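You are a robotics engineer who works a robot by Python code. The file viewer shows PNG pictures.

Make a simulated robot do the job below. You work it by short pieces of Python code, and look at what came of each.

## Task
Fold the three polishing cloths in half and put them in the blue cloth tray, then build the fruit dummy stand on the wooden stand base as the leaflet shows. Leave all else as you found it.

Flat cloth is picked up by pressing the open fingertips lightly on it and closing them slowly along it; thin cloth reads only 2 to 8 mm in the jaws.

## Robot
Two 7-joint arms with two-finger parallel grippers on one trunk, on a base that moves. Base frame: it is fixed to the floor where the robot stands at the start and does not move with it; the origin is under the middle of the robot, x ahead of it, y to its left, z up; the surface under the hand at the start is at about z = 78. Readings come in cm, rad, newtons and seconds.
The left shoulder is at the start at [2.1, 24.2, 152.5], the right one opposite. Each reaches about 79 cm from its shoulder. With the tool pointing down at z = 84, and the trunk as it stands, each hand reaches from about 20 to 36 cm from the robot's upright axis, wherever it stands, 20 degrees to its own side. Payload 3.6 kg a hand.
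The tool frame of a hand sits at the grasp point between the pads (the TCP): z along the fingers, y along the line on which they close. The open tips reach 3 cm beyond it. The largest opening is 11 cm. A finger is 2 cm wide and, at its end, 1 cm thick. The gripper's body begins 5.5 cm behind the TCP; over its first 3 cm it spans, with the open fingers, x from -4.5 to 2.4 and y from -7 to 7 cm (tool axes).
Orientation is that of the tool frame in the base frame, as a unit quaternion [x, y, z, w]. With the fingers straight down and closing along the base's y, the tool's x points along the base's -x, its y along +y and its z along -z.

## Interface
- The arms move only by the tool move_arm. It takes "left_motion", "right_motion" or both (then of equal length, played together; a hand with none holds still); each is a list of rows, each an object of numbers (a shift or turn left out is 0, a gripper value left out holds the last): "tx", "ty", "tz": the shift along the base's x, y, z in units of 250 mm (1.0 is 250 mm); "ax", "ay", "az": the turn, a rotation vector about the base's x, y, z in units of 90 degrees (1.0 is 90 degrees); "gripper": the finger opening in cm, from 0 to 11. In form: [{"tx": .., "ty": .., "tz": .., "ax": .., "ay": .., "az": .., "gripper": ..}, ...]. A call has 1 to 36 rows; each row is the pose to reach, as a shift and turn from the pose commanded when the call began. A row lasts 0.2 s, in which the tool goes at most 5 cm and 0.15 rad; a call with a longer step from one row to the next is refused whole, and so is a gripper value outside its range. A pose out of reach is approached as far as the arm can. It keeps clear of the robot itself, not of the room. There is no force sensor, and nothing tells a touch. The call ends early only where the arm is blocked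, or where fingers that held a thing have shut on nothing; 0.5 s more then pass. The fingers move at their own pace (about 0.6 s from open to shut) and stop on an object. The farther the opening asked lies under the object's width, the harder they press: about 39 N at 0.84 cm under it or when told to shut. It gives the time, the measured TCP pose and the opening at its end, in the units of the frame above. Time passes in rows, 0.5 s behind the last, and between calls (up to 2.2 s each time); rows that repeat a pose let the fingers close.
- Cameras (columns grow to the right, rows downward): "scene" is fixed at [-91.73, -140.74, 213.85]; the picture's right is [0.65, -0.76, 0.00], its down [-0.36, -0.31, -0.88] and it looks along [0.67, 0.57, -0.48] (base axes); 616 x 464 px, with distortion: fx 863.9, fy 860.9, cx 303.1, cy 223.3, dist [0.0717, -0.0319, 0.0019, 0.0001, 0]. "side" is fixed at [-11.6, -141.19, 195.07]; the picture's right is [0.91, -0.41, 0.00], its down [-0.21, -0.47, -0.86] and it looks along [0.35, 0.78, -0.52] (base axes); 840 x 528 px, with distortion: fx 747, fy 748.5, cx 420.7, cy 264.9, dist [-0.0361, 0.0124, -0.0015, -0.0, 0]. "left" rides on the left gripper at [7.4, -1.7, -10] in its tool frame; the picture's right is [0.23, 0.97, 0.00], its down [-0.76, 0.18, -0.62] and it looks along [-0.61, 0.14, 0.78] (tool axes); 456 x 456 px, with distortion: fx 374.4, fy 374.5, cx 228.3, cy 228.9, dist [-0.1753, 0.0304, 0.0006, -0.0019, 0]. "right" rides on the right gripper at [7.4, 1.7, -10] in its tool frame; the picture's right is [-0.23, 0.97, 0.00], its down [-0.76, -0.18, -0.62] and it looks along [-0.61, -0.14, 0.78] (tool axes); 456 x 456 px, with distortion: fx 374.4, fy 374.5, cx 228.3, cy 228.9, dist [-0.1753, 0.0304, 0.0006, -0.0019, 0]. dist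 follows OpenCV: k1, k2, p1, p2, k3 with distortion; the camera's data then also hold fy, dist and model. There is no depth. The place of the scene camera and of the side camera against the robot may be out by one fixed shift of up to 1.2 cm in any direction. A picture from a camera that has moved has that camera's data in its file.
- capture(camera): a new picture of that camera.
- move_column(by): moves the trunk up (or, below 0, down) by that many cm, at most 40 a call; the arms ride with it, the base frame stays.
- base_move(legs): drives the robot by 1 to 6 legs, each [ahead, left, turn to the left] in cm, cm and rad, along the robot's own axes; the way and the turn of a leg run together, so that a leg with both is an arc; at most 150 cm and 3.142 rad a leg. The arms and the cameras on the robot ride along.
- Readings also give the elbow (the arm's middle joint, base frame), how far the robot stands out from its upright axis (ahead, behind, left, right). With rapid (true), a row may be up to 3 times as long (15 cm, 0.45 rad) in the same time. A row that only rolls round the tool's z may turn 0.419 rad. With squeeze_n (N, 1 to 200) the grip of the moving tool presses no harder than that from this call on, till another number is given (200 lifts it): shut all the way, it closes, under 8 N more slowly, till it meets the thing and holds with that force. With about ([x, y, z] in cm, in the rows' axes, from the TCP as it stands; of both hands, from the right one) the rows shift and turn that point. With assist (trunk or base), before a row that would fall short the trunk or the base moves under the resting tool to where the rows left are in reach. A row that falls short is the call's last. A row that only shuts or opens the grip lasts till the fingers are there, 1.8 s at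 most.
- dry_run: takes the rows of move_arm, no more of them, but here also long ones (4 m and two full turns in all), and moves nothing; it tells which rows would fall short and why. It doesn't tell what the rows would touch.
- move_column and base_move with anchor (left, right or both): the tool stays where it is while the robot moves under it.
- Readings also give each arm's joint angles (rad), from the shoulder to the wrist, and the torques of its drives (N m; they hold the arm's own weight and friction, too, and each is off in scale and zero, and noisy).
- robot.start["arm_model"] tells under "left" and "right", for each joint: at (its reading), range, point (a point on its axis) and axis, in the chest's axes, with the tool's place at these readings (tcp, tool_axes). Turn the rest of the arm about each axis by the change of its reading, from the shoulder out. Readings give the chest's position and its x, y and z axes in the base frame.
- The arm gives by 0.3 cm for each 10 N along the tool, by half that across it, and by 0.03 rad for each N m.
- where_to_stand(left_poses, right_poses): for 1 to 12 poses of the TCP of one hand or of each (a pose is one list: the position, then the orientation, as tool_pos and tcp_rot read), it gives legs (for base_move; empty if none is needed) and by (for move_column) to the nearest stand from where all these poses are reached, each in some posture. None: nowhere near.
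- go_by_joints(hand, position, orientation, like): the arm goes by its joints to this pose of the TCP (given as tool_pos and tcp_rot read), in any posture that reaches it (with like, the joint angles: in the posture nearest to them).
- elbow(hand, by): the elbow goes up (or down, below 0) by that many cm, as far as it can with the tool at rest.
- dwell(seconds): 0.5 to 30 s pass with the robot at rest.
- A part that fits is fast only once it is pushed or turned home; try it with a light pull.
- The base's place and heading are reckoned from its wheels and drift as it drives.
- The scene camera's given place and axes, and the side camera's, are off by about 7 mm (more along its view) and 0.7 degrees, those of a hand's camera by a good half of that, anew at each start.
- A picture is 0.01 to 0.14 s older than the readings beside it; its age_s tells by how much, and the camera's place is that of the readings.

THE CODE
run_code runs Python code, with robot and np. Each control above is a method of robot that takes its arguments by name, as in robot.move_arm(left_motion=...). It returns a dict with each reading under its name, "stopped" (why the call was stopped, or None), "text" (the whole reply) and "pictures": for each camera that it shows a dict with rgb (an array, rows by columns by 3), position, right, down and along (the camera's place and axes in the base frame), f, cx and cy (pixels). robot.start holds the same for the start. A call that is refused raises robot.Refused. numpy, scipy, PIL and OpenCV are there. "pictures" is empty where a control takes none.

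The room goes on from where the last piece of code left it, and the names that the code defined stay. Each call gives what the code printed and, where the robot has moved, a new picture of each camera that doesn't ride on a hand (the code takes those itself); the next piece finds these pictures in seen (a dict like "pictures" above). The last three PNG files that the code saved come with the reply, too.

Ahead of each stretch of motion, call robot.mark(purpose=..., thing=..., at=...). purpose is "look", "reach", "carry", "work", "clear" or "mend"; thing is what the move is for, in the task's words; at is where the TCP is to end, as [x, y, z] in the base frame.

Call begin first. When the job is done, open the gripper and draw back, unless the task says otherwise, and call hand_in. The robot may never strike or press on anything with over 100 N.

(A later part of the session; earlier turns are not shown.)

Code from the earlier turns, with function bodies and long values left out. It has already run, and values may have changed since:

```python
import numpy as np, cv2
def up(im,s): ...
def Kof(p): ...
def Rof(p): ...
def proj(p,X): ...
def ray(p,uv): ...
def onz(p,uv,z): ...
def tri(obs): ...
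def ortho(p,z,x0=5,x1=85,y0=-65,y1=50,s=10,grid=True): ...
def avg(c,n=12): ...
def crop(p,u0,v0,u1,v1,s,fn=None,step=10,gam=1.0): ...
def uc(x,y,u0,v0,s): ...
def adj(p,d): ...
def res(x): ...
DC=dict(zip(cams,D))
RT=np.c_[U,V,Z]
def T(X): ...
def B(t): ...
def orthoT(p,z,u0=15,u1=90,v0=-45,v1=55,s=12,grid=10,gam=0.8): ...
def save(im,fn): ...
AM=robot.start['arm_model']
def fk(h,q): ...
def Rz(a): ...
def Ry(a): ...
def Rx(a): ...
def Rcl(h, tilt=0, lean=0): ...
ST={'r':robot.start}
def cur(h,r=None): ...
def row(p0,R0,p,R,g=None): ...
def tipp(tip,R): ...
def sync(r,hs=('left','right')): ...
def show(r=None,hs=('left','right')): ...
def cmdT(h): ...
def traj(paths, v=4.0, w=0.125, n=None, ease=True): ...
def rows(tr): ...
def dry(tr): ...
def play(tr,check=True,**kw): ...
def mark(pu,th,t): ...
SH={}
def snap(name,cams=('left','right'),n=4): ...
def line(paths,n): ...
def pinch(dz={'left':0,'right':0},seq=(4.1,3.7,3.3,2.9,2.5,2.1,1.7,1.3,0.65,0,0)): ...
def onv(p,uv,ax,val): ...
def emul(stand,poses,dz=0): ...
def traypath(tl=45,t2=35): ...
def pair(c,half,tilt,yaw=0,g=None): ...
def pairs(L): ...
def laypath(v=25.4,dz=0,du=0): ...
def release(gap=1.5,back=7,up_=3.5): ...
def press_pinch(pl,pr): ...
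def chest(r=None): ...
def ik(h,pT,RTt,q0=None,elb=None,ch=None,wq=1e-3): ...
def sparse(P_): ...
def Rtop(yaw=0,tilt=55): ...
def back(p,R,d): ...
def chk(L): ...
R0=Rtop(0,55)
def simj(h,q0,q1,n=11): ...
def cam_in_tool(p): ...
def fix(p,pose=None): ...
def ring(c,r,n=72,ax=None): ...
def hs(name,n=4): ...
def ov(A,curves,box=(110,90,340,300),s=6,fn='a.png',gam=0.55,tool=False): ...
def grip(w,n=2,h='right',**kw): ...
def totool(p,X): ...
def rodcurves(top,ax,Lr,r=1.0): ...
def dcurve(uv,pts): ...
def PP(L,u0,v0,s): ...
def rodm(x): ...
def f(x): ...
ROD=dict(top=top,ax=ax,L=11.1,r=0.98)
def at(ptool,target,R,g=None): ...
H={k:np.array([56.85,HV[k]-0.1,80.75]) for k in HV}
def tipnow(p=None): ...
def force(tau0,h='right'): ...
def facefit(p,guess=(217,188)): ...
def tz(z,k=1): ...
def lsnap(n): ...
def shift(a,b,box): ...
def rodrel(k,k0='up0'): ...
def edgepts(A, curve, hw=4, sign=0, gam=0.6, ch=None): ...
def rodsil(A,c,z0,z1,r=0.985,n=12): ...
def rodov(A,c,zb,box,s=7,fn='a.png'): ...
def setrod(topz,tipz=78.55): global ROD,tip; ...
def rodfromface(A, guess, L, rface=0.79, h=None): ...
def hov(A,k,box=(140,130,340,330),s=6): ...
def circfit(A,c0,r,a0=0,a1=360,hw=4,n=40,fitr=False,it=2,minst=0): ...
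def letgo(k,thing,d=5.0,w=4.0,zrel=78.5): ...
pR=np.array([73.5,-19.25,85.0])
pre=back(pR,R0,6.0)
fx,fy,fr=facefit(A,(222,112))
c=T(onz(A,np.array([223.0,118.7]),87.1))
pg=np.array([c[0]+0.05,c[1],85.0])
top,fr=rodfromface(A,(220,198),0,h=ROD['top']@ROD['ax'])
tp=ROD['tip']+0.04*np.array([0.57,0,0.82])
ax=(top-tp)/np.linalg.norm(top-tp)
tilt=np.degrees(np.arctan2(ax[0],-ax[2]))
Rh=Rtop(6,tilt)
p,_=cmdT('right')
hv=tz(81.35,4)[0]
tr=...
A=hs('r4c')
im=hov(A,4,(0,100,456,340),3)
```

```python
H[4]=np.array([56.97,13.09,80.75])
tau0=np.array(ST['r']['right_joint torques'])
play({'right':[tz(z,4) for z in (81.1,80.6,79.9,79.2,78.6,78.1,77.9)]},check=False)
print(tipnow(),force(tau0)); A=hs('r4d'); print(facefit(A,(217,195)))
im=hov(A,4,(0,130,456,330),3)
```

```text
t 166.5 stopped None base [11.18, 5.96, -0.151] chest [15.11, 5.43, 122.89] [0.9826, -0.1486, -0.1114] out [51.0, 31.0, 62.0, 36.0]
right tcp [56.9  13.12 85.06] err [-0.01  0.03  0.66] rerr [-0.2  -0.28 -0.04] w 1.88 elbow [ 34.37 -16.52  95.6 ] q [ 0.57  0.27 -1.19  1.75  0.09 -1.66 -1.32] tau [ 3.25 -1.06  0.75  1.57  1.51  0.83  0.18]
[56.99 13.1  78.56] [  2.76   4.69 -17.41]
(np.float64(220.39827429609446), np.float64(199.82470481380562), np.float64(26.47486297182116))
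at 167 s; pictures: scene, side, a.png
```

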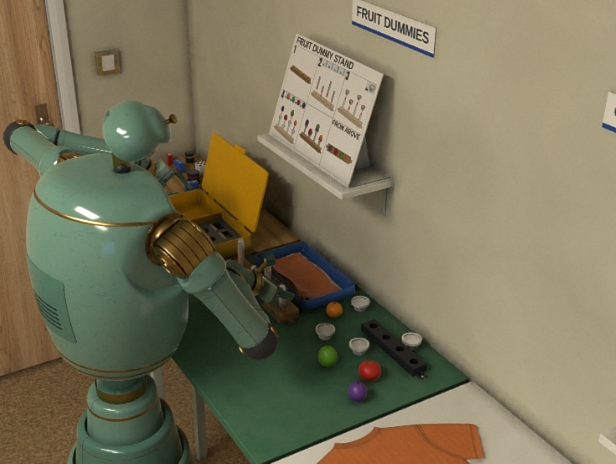

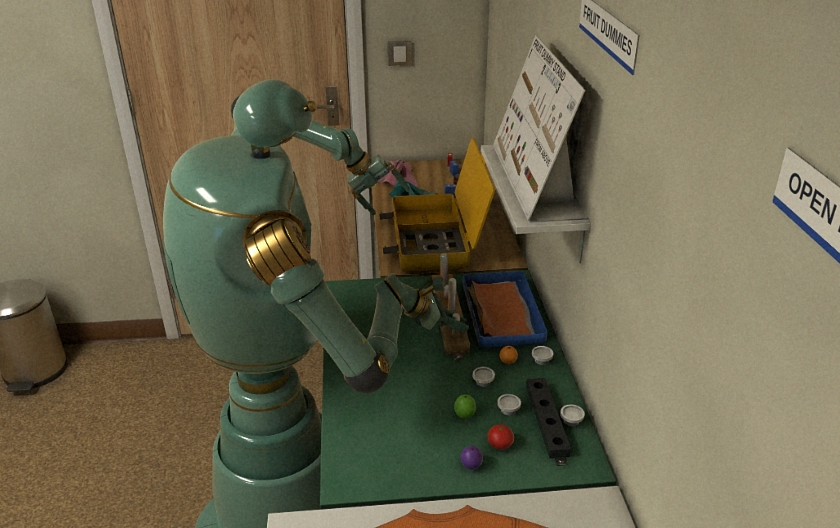

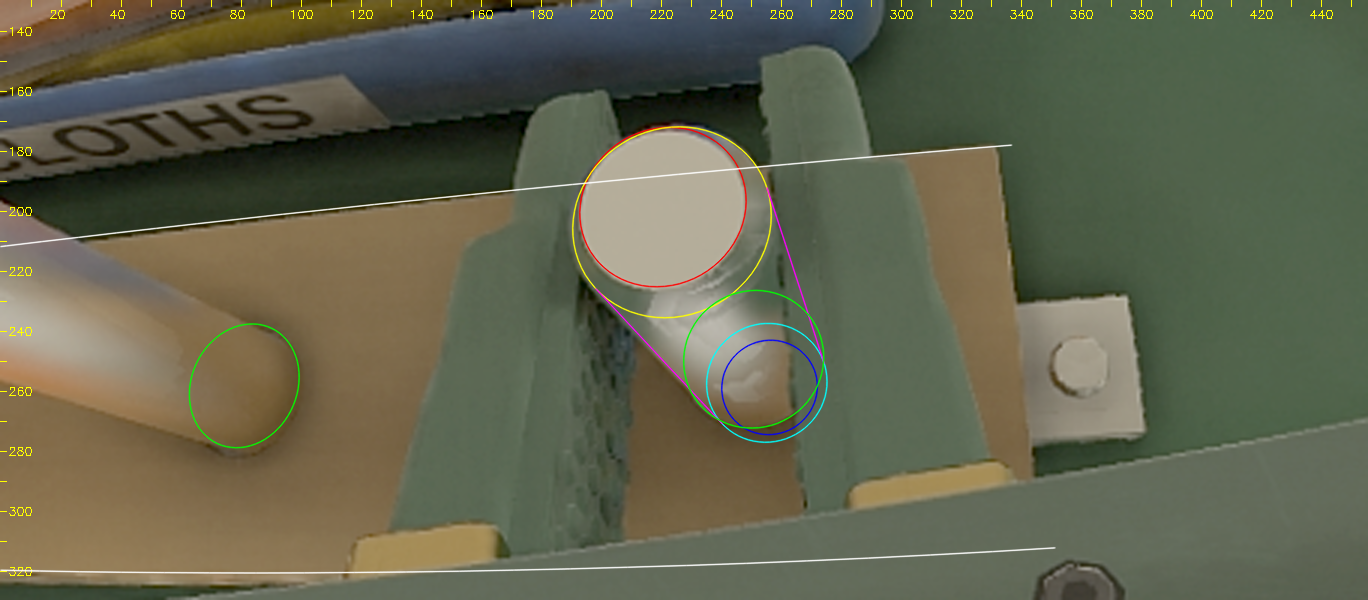

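```python
CUP={'A':np.array([61.6,-1.8,80.3]),'B':np.array([65.65,-12.05,80.3]),'C':np.array([77.2,4.5,80.3]),'D':np.array([78.8,-17.0,80.3])}
ims=[]
for nm in ['a0','r1a','r1b','r1c','r2a','r2b','r3a','r3b','r4a','r4b','h3done']:
    P_=fix(SH[nm]['right'])
    for k,c_ in CUP.items():
        X=B(c_-[0,0,0.8]); d=X-P_['position']
        if d@P_['along']/np.linalg.norm(d)<0.75: continue
        uv=proj(P_,X)[0]
        if 20<uv[0]<436 and 20<uv[1]<300:
            hw=int(374*3.6/np.linalg.norm(d)); x0,y0=int(uv[0]),int(uv[1]); pad=np.pad(P_['rgb'],((150,150),(150,150),(0,0)))
            im=cv2.resize(pad[y0+150-hw:y0+150+hw,x0+150-hw:x0+150+hw],(420,420),interpolation=cv2.INTER_CUBIC); im=((im/255.)**0.7*255).astype(np.uint8)
            cv2.putText(im,'%s %s %.0f'%(nm,k,np.degrees(np.arccos(-d[2]/np.linalg.norm(d)))),(5,20),0,0.6,(255,255,0),2); ims.append(im)
sd=avg('side',10)
for k,c_ in CUP.items():
    uv=proj(adj(sd,DC['side']),B(c_-[0,0,0.8]))[0]; x0,y0=int(uv[0]),int(uv[1]); ims.append(cv2.resize(sd['rgb'][y0-20:y0+20,x0-20:x0+20],(420,420),interpolation=cv2.INTER_CUBIC))
while len(ims)%4: ims.append(ims[0]*0)
save(np.vstack([np.hstack(ims[i:i+4]) for i in range(0,len(ims),4)]),'a.png')
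```

```text
at 167 s; pictures: none, as the robot has not moved
```

View a.png

```text
The path a.png is not an absolute path, it should start with `/`. Maybe you meant /a.png?
```

```python
import os; print(len(ims),os.getcwd())
sheet=np.vstack([np.hstack(ims[i:i+4]) for i in range(0,len(ims),4)]); print(sheet.shape)
save(cv2.resize(sheet,None,fx=0.85,fy=0.85,interpolation=cv2.INTER_AREA),'cups.png')
```

```text
20 /workdir/runs/start0
(2100, 1680, 3)
at 167 s; pictures: cups.png
```

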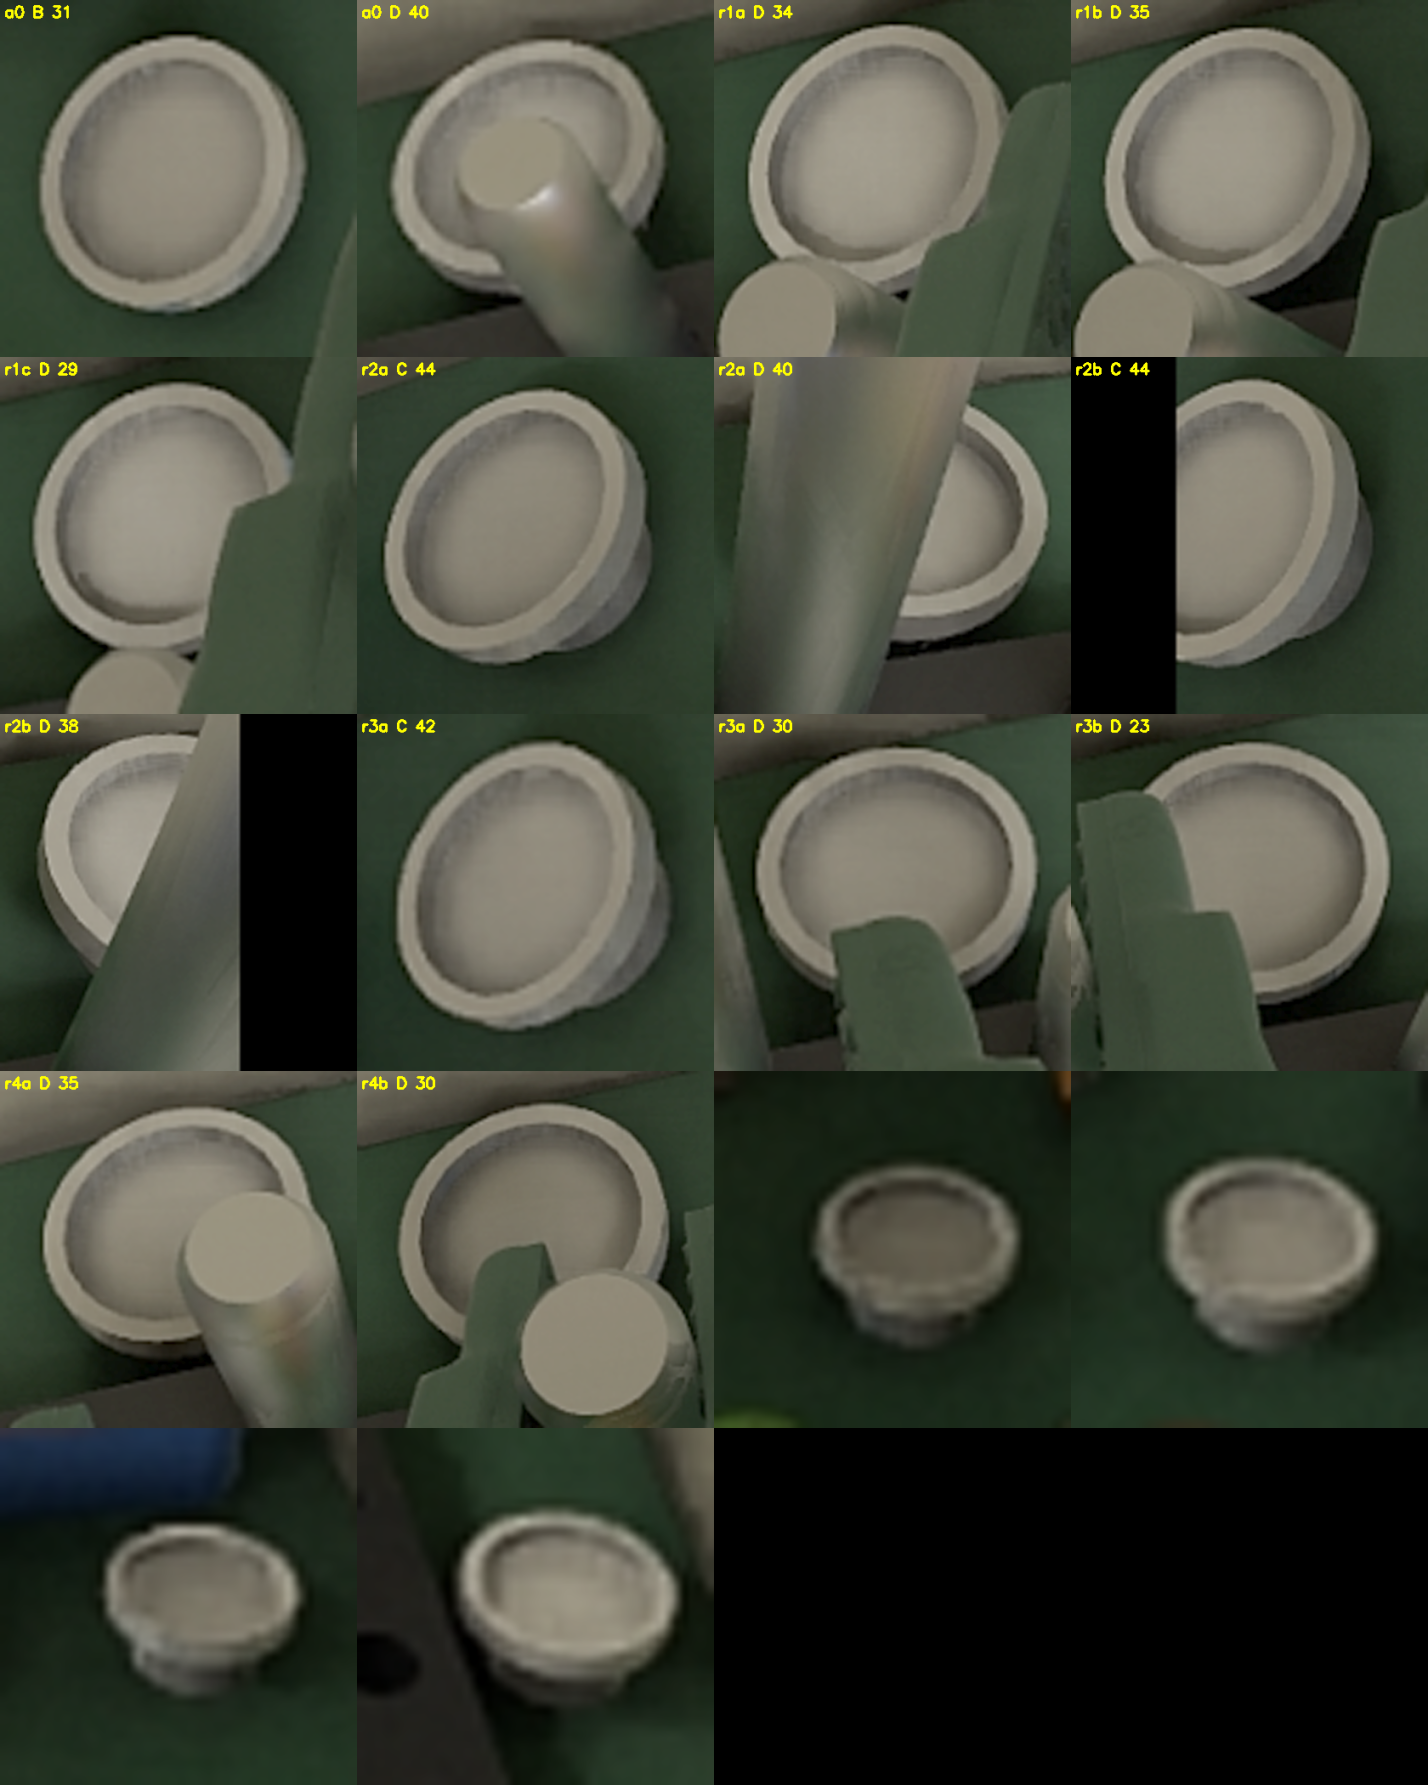

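```python
def rimfit(P_,c0,r=2.65,a0=0,a1=360,hw=4,n=60):
    return circfit(P_,c0,r,a0,a1,hw=hw,n=n,fitr=True,it=3)
for nm,k,a0,a1 in [('r2a','C',-10,170),('r3a','C',-10,170),('r3a','D',-100,100),('r3b','D',-110,40),('r4a','D',-60,120),('r4b','D',-70,110),('a0','B',0,170),('r1a','D',0,150)]:
    P_=fix(SH[nm]['right'])
    for z in (80.1,80.3,80.5):
        c0=CUP[k].copy(); c0[2]=z
        ci,ri,ei=circfit(P_,c0,2.15,0,360,hw=5,n=70,fitr=True,it=3)
        co,ro,eo=circfit(P_,ci,2.62,a0,a1,hw=3,n=50,fitr=True,it=2)
        print(nm,k,z,'inner',ci,round(ri,3),round(ei,3),'outer',co,round(ro,3),round(eo,3))
```

```text
r2a C 80.1 inner [77.47  4.66 80.1 ] 2.424 0.059 outer [77.51  4.91 80.1 ] 2.652 0.007
r2a C 80.3 inner [77.43  4.5  80.3 ] 2.42 0.061 outer [77.37  4.76 80.3 ] 2.621 0.007
r2a C 80.5 inner [77.44  4.46 80.5 ] 2.404 0.056 outer [77.23  4.61 80.5 ] 2.595 0.007
r3a C 80.1 inner [77.36  4.49 80.1 ] 2.42 0.063 outer [77.43  4.71 80.1 ] 2.646 0.008
r3a C 80.3 inner [77.34  4.58 80.3 ] 2.608 0.01 outer [77.33  4.55 80.3 ] 2.625 0.009
r3a C 80.5 inner [77.23  4.42 80.5 ] 2.586 0.009 outer [77.22  4.4  80.5 ] 2.6 0.009
r3a D 80.1 inner [ 79.18 -16.83  80.1 ] 2.418 0.037 outer [ 79.29 -17.03  80.1 ] 2.55 0.018
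r3a D 80.3 inner [ 79.08 -16.81  80.3 ] 2.405 0.036 outer [ 79.08 -17.06  80.3 ] 2.62 0.007
r3a D 80.5 inner [ 78.93 -16.8   80.5 ] 2.374 0.037 outer [ 78.96 -17.04  80.5 ] 2.599 0.007
r3b D 80.1 inner [ 78.93 -17.22  80.1 ] 2.404 0.056 outer [ 79.37 -17.4   80.1 ] 2.285 0.043
r3b D 80.3 inner [ 78.88 -17.12  80.3 ] 2.392 0.051 outer [ 79.1  -17.01  80.3 ] 2.629 0.006
r3b D 80.5 inner [ 79.01 -16.99  80.5 ] 2.171 0.01 outer [ 79.01 -16.99  80.5 ] 2.604 0.007
r4a D 80.1 inner [ 78.92 -16.93  80.1 ] 2.408 0.055 outer [ 79.15 -16.99  80.1 ] 2.645 0.005
r4a D 80.3 inner [ 78.77 -16.99  80.3 ] 2.38 0.05 outer [ 79.   -17.03  80.3 ] 2.618 0.004
r4a D 80.5 inner [ 78.76 -16.84  80.5 ] 2.417 0.059 outer [ 78.86 -17.07  80.5 ] 2.591 0.006
r4b D 80.1 inner [ 78.75 -16.91  80.1 ] 2.363 0.044 outer [ 78.92 -16.85  80.1 ] 2.491 0.038
r4b D 80.3 inner [ 79.08 -17.02  80.3 ] 2.199 0.008 outer [ 79.09 -17.02  80.3 ] 2.622 0.005
r4b D 80.5 inner [ 78.96 -17.07  80.5 ] 2.172 0.007 outer [ 78.98 -17.06  80.5 ] 2.59 0.005
a0 B 80.1 inner [ 65.59 -12.24  80.1 ] 2.597 0.024 outer [ 65.79 -11.91  80.1 ] 2.657 0.006
a0 B 80.3 inner [ 65.72 -12.    80.3 ] 2.631 0.012 outer [ 65.73 -12.01  80.3 ] 2.637 0.009
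a0 B 80.5 inner [ 65.66 -12.1   80.5 ] 2.61 0.012 outer [ 65.66 -12.11  80.5 ] 2.619 0.009
r1a D 80.1 inner [ 78.93 -17.07  80.1 ] 2.23 0.047 outer [ 79.05 -16.97  80.1 ] 2.466 0.03
r1a D 80.3 inner [ 79.14 -16.87  80.3 ] 2.195 0.008 outer [ 79.16 -16.84  80.3 ] 2.597 0.007
r1a D 80.5 inner [ 79.03 -16.97  80.5 ] 2.171 0.007 outer [ 79.06 -16.94  80.5 ] 2.568 0.007
at 167 s; pictures: none, as the robot has not moved
```

```python
CUP['C']=np.array([77.36,4.7,80.3]); CUP['D']=np.array([79.07,-17.02,80.3]); CUP['B']=np.array([65.73,-12.0,80.3])
def cupcurves(c,wall=0.9,rw=2.55,rs=1.65,hgt=2.3):
    c=np.array(c,float)
    return [(ring(c,2.62),(255,0,0)),(ring(c,2.19),(255,0,0)),(ring(c-[0,0,wall],rw),(0,255,255)),(ring(c-[0,0,hgt],rs),(255,255,0)),(ring(c-[0,0,0.55],2.1),(255,0,255))]
P1=fix(SH['r2a']['right']); P2=fix(SH['r3a']['right'])
i1=ov(P1,cupcurves([77.37,4.76,80.3]),box=(10,110,105,205),s=9,fn=None); i2=ov(P2,cupcurves([77.33,4.55,80.3]),box=(0,160,95,255),s=9,fn=None)
i3=ov(P1,[],box=(10,110,105,205),s=9,fn=None); i4=ov(P2,[],box=(0,160,95,255),s=9,fn=None)
save(np.vstack([np.hstack([i1,i2]),np.hstack([i3,i4])]),'cups.png')
```

```text
at 167 s; pictures: cups.png
```

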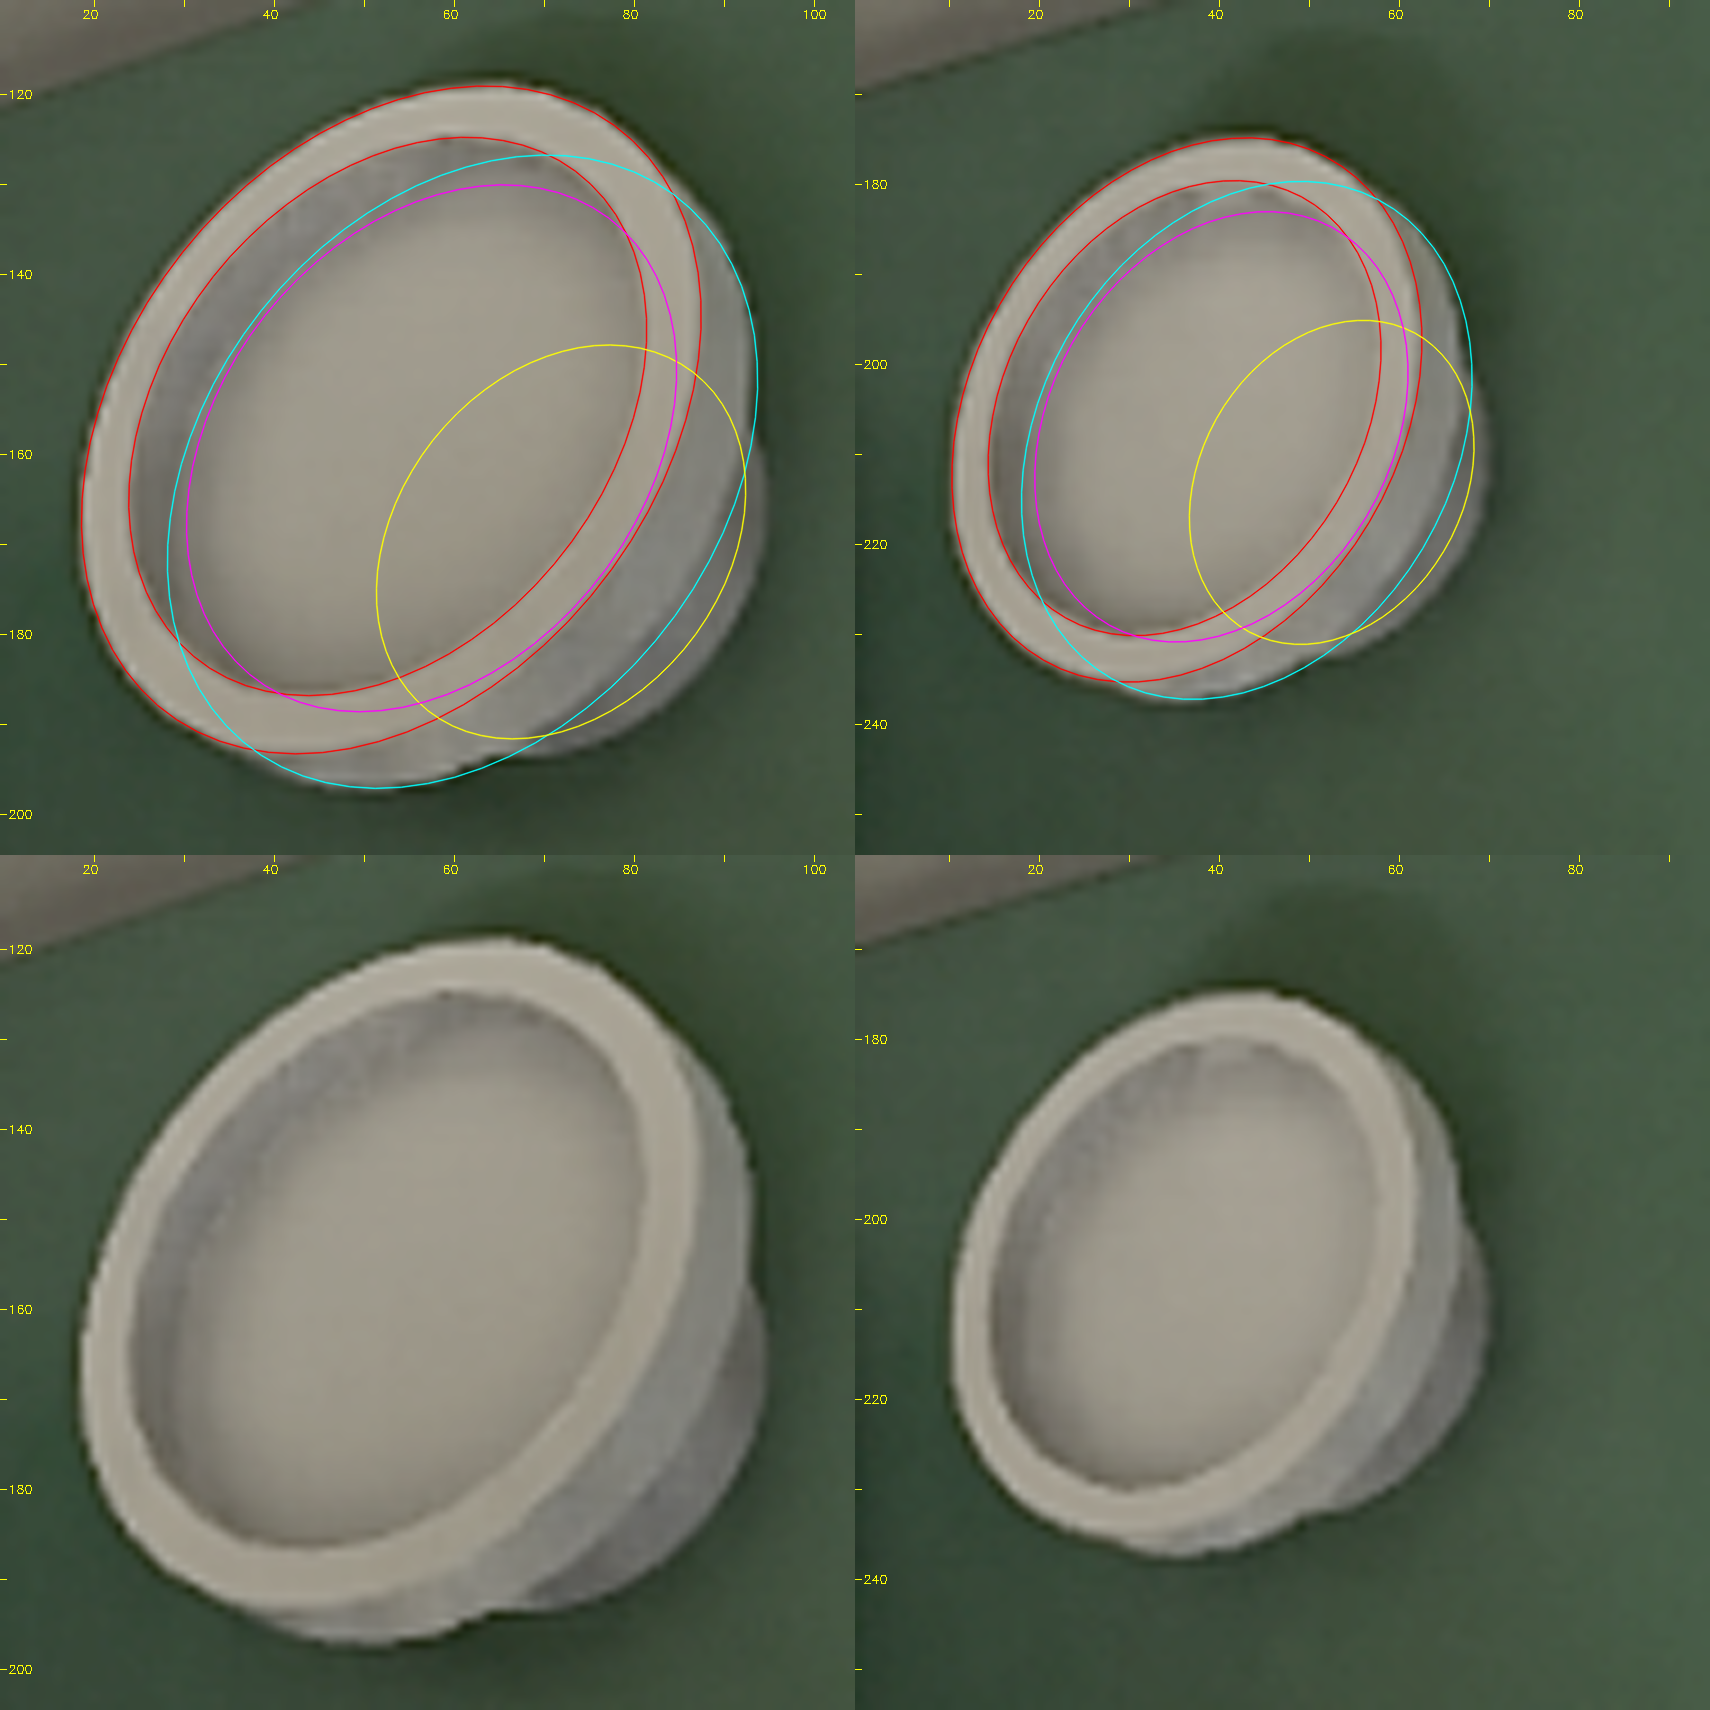

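```python
print(np.array(AM['right']['range']))
ROT={1:89.65,2:84.55,3:92.1,4:87.1}
def cupgrasp(c,yaw,tilt,zt=78.5):
    R=Rtop(yaw,tilt); t=np.radians(tilt); z=zt+3*np.cos(t)+np.sin(t); d=(z-(c[2]-0.38))/np.cos(t)
    return np.array(c)-[0,0,0.38]-d*R[:,2],R,d
q0=np.array(ST['r']['right_joint angles'])
for tilt in (30,35,45):
    for k,c_ in CUP.items():
        p,R,d=cupgrasp(c_,0,tilt); q,e,el,wr=ik('right',p,R,q0,elb=102); print(tilt,k,p,round(d,2),q,round(e,2),el,wr)
    for k,yaw in ((1,38),(1,25),(2,10),(2,0),(3,5),(4,5)):
        R=Rtop(yaw,tilt); p=np.array([H[k][0],H[k][1],ROT[k]+2.5])-d*R[:,2]; q,e,el,wr=ik('right',p,R,q0,elb=100); print(tilt,k,yaw,p,q,round(e,2),el,wr)
```

```text
[[-1.15  2.97]
 [-0.4   2.57]
 [-2.57  2.57]
 [ 0.03  2.51]
 [-2.86  2.86]
 [-2.86  2.86]
 [-3.    3.  ]]
30 A [60.63 -1.8  81.6 ] 1.94 [ 0.73  0.66 -1.14  1.78  0.8  -1.56 -1.44] 0.0 [ 37.81 -27.19 102.  ] [51.13 -1.79 98.05]
30 B [ 64.76 -12.    81.6 ] 1.94 [ 0.55  0.77 -0.79  1.7   0.82 -1.37 -1.84] 0.0 [ 34.04 -31.28 102.  ] [ 55.26 -11.99  98.05]
30 C [76.39  4.7  81.6 ] 1.94 [ 0.88  0.05 -0.57  0.85  0.48 -1.28 -2.15] 0.0 [ 41.92  -9.38 102.  ] [66.89  4.71 98.05]
30 D [ 78.1  -17.02  81.6 ] 1.94 [ 0.78  0.46 -0.45  0.98  0.8  -1.19 -2.52] 0.0 [ 40.45 -22.47 102.  ] [ 68.6  -17.01  98.05]
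30 1 38 [56.22 37.7  93.83] [ 1.04 -0.39 -1.05  0.98  0.8  -1.59 -2.04] 0.05 [ 39.02   4.7  107.13] [ 48.7   31.8  110.26]
30 1 25 [56.1  37.89 93.83] [ 1.24 -0.39 -1.38  0.91  1.03 -1.56 -1.63] 0.22 [ 41.03   5.38 111.22] [ 47.43  33.59 110.24]
30 2 10 [56.08 29.68 88.73] [ 0.68 -0.39 -0.79  1.19  0.33 -1.82 -1.71] 0.0 [ 32.81   3.16 100.14] [ 46.71  28.05 105.18]
30 2 0 [56.06 29.85 88.73] [ 0.78 -0.39 -0.9   1.09  0.44 -1.9  -1.41] 0.01 [ 34.63   3.69 101.8 ] [ 46.55  29.85 105.17]
30 3 5 [56.08 21.42 96.28] [ 0.79 -0.11 -0.91  1.65  0.93 -2.39 -1.24] 0.0 [ 38.18  -4.   100.  ] [ 46.61  20.6  112.73]
30 4 5 [56.   13.01 91.28] [ 0.81  0.25 -1.08  1.86  1.02 -2.18 -1.18] 0.0 [ 40.28 -15.   100.  ] [ 46.53  12.19 107.73]
35 A [60.47 -1.8  81.53] 1.97 [ 0.73  0.67 -1.19  1.81  0.67 -1.52 -1.37] 0.0 [ 37.48 -27.63 102.  ] [49.57 -1.79 97.09]
35 B [ 64.6  -12.    81.53] 1.97 [ 0.52  0.79 -0.82  1.73  0.69 -1.29 -1.78] 0.0 [ 33.28 -31.91 102.  ] [ 53.7  -11.99  97.09]
35 C [76.23  4.7  81.53] 1.97 [ 0.89  0.16 -0.81  0.94  0.53 -1.21 -1.98] 0.0 [ 42.22 -12.02 102.  ] [65.33  4.71 97.09]
35 D [ 77.94 -17.02  81.53] 1.97 [ 0.75  0.54 -0.57  1.06  0.78 -1.06 -2.43] 0.0 [ 39.51 -24.47 102.  ] [ 67.05 -17.01  97.09]
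35 1 38 [56.09 37.61 93.76] [ 0.92 -0.39 -0.96  1.08  0.6  -1.56 -2.1 ] 0.02 [ 37.19   4.24 104.54] [ 47.48  30.88 109.31]
35 1 25 [55.96 37.82 93.76] [ 1.09 -0.39 -1.23  0.99  0.76 -1.6  -1.66] 0.08 [ 39.41   4.98 107.99] [ 46.05  33.12 109.3 ]
35 2 10 [55.92 29.65 88.66] [ 0.73 -0.3  -0.98  1.23  0.41 -1.8  -1.56] 0.0 [ 34.73   1.11 100.  ] [ 45.18  27.78 104.22]
35 2 0 [55.9  29.85 88.66] [ 0.72 -0.39 -0.92  1.12  0.31 -1.86 -1.41] 0.0 [ 33.5    3.51 100.84] [ 45.    29.86 104.22]
35 3 5 [55.93 21.4  96.21] [ 0.81 -0.07 -0.99  1.69  0.87 -2.32 -1.22] 0.0 [ 38.72  -5.21 100.  ] [ 45.06  20.46 111.77]
35 4 5 [55.85 12.99 91.21] [ 0.81  0.28 -1.14  1.89  0.91 -2.13 -1.16] 0.0 [ 40.22 -15.69 100.  ] [ 44.98  12.05 106.77]
45 A [60.19 -1.8  81.33] 1.99 [ 0.72  0.69 -1.31  1.83  0.41 -1.48 -1.21] 0.0 [ 37.11 -28.11 102.  ] [46.75 -1.79 94.76]
45 B [ 64.32 -12.    81.33] 1.99 [ 0.47  0.83 -0.89  1.77  0.38 -1.15 -1.62] 0.0 [ 32.09 -32.78 102.  ] [ 50.89 -11.99  94.76]
45 C [75.95  4.7  81.33] 1.99 [ 0.9   0.25 -1.06  1.04  0.39 -1.09 -1.71] 0.0 [ 42.23 -14.63 102.  ] [62.51  4.71 94.76]
45 D [ 77.66 -17.02  81.33] 1.99 [ 0.7   0.63 -0.72  1.15  0.58 -0.82 -2.23] 0.0 [ 38.01 -26.91 102.  ] [ 64.23 -17.01  94.76]
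45 1 38 [55.87 37.43 93.56] [ 0.72 -0.39 -0.87  1.22  0.28 -1.41 -2.22] 0.0 [ 33.54   3.43 100.82] [ 45.27  29.17 106.99]
45 1 25 [55.7  37.7  93.56] [ 0.88 -0.39 -1.1   1.11  0.35 -1.54 -1.74] 0.02 [ 36.12   4.24 103.51] [ 43.51  32.01 106.98]
45 2 10 [55.64 29.61 88.46] [ 0.79 -0.21 -1.2   1.29  0.36 -1.74 -1.38] 0.0 [ 36.39  -0.97 100.  ] [ 42.41  27.29 101.89]
45 2 0 [55.62 29.85 88.46] [ 0.72 -0.34 -1.07  1.16  0.2  -1.81 -1.3 ] 0.0 [ 33.57   2.29 100.  ] [ 42.18  29.86 101.89]
45 3 5 [55.65 21.38 96.01] [ 0.83 -0.   -1.14  1.74  0.7  -2.22 -1.16] 0.0 [ 39.36  -7.   100.  ] [ 42.26  20.22 109.44]
45 4 5 [55.57 12.97 91.01] [ 0.82  0.32 -1.27  1.93  0.69 -2.05 -1.1 ] 0.0 [ 40.09 -16.72 100.  ] [ 42.18  11.81 104.44]
at 167 s; pictures: none, as the robot has not moved
```

```python
letgo(4,'rod in hole 4',d=6.5)
A=hs('h4done')
RODTOP={k:np.array([H[k][0],H[k][1],ROT[k]]) for k in H}
ov(A,[(ring(RODTOP[k],0.79),(255,0,0)) for k in (3,4)]+[(ring(H[k],1.04),(255,255,0)) for k in (3,4)]+cupcurves(CUP['A'])[:2],box=(0,0,456,456),s=2,fn='b.png')
pg,Rc,dd=cupgrasp(CUP['A'],0,45); pre=back(pg,Rc,6.0)
mark('reach','first cup',pg)
play(traj({'right':[((52.3,5,88.0),Rtop(3,50),5.5),(pre,Rc,7.2)]},v=4.0))
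A=hs('cA0')
def cupfit(A,c0,a0=-110,a1=110):
    co,ro,eo=circfit(A,c0,2.62,a0,a1,hw=7,n=50,fitr=False,it=1)
    return circfit(A,co,2.62,a0,a1,hw=2.5,n=50,fitr=True,it=2)
print(cupfit(A,CUP['A']))
im=ov(A,cupcurves(CUP['A'])[:2],box=(0,0,456,456),s=3)
```

```text
t 168.7 stopped None base [11.18, 5.97, -0.151] chest [15.29, 5.41, 122.87] [0.9824, -0.1484, -0.113] out [48.0, 31.0, 62.0, 36.0]
right tcp [51.57 12.53 88.74] err [-0.01  0.01  0.05] rerr [0.11 0.21 0.17] w 3.98 elbow [ 31.09 -17.21  94.09] q [ 0.45  0.27 -1.16  1.99  0.11 -1.88 -1.34] tau [ 6.83 -3.18  3.07  5.86 -0.95 -0.19  0.05]
t 170.2 stopped None base [11.18, 5.97, -0.151] chest [15.26, 5.4, 122.9] [0.9825, -0.1484, -0.1126] out [48.0, 31.0, 62.0, 48.0]
right tcp [55.97 -1.8  85.59] err [ 0.02 -0.    0.02] rerr [-0.14  0.17 -0.18] w 7.2 elbow [ 31.33 -28.42  98.1 ] q [ 0.42  0.65 -0.95  2.08  0.4  -1.71 -1.38] tau [ 7.15  2.04  4.51  5.67 -0.63 -0.2   0.04]
(array([61.63, -1.99, 80.3 ]), np.float64(2.618619074877726), np.float64(0.004680389381164662))
at 170 s; pictures: scene, side, b.png, a.png
```

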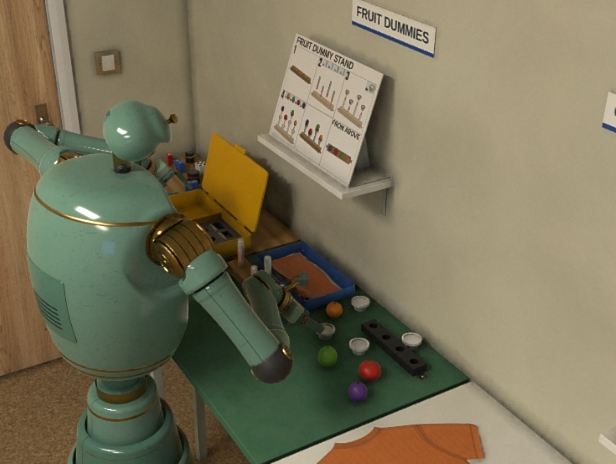

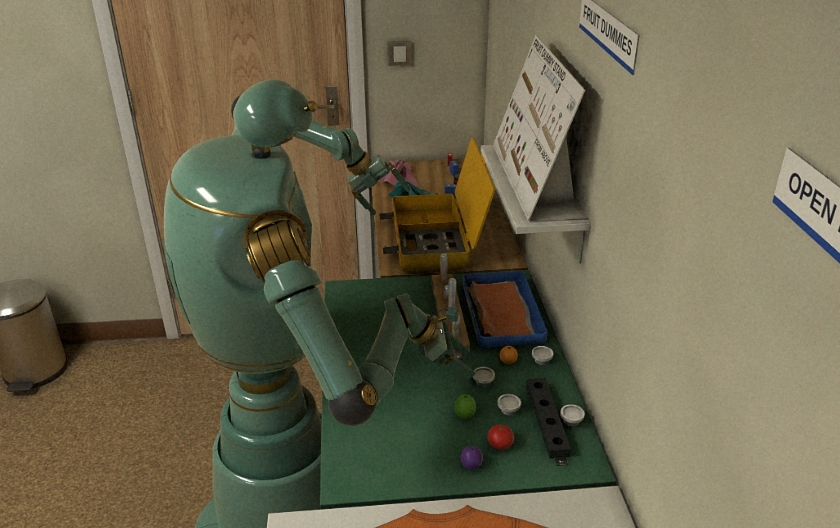

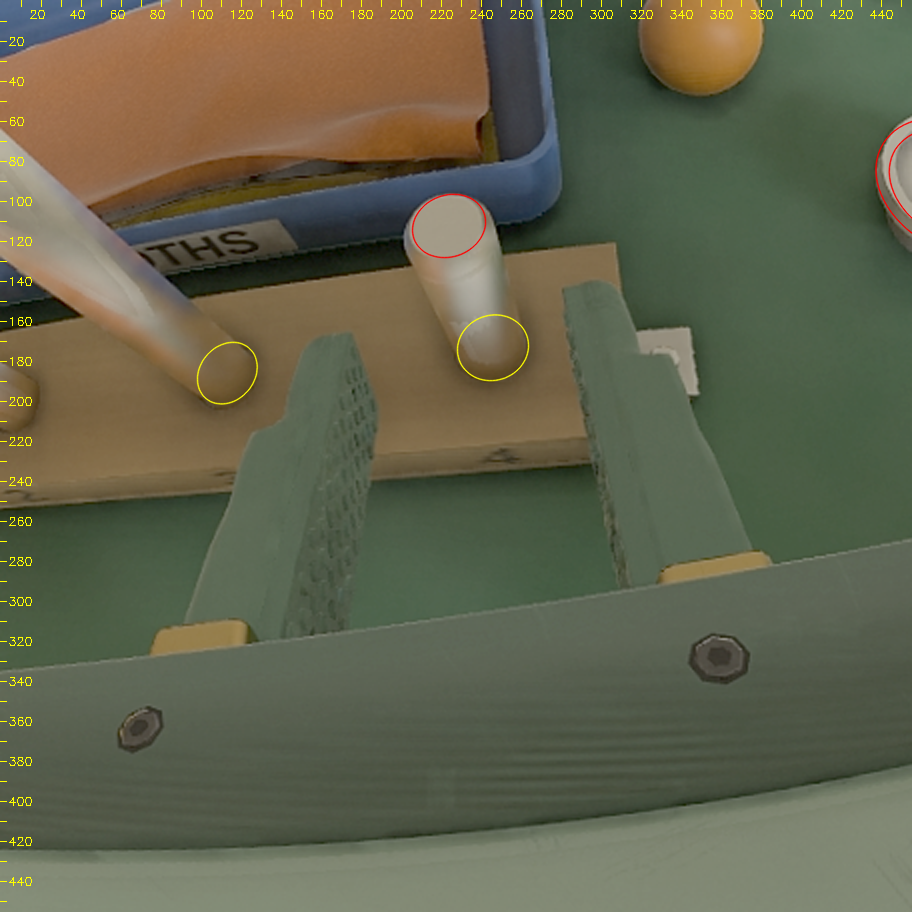

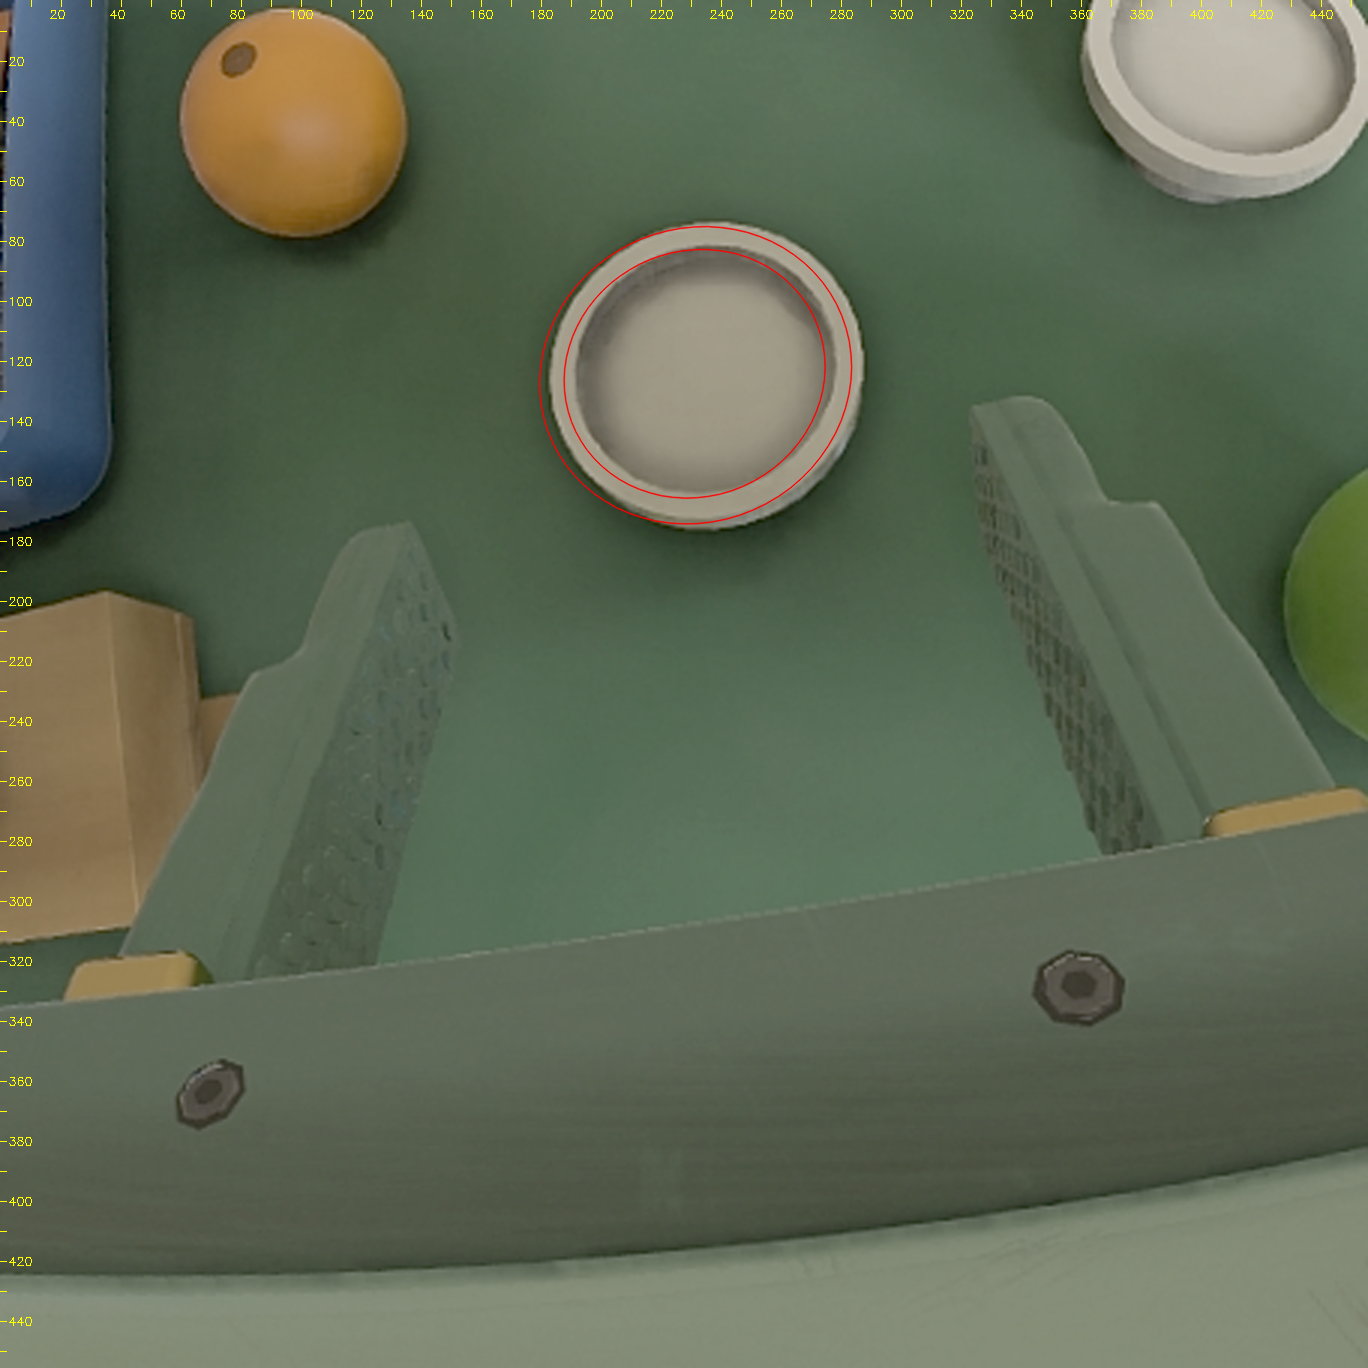

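```python
CUP['A']=np.array([61.63,-1.99,80.3]); pg,Rc,dd=cupgrasp(CUP['A'],0,45)
play(traj({'right':[(pg,Rc,7.2)]}))
play({'right':[(pg,Rc,5.8),(pg,Rc,4.0)]},check=False)
A=hs('cA1')
def cuptool(A,c0,Rg):
    # fit the rim (inner edge + far/near outer edge) in the tool frame: centre in the plane y=0 free, axis from Rg
    ax=Rg.T@np.array([0,0,1.]); e2=np.array([0,1.,0]); e1=np.cross(e2,ax)
    return ax,e1,e2
t,R=A['tool']; cT=(RT.T@R).T@(CUP['A']-T(t)); axT=(RT.T@R).T@np.array([0,0,1.]); print(cT,axT)
def cupc_tool(cT,axT):
    e2=np.array([0,1.,0]); e2=e2-axT*(e2@axT); e2/=np.linalg.norm(e2); e1=np.cross(e2,axT)
    return [(ring(cT,2.62,ax=(e1,e2)),(255,0,0)),(ring(cT,2.19,ax=(e1,e2)),(255,0,0)),(ring(cT-0.78*axT,2.62,ax=(e1,e2)),(0,255,255))]
im=ov(A,cupc_tool(cT,axT),box=(110,80,370,340),s=5,tool=True)
```

```text
t 171.5 stopped None base [11.18, 5.97, -0.151] chest [15.26, 5.41, 122.9] [0.9825, -0.1484, -0.1125] out [52.0, 31.0, 62.0, 48.0]
right tcp [60.16 -1.92 81.41] err [-0.06  0.07  0.08] rerr [-0.14  0.17 -0.18] w 7.2 elbow [ 33.12 -27.17  98.41] q [ 0.5   0.62 -1.    1.84  0.33 -1.48 -1.43] tau [ 8.25  2.8   4.56  4.92 -0.79 -0.03  0.  ]
t 172.5 stopped None base [11.18, 5.97, -0.151] chest [15.26, 5.41, 122.9] [0.9825, -0.1484, -0.1125] out [52.0, 31.0, 62.0, 48.0]
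right tcp [60.19 -1.97 81.35] err [-0.04  0.02  0.02] rerr [-0.14  0.17 -0.18] w 4.0 elbow [ 33.12 -27.17  98.41] q [ 0.5   0.62 -1.    1.84  0.33 -1.48 -1.43] tau [ 8.75  2.01  4.43  5.09 -0.8   0.   -0.04]
[0.28 0.01 1.76] [ 0.71  0.   -0.71]
at 172 s; pictures: scene, side, a.png
```

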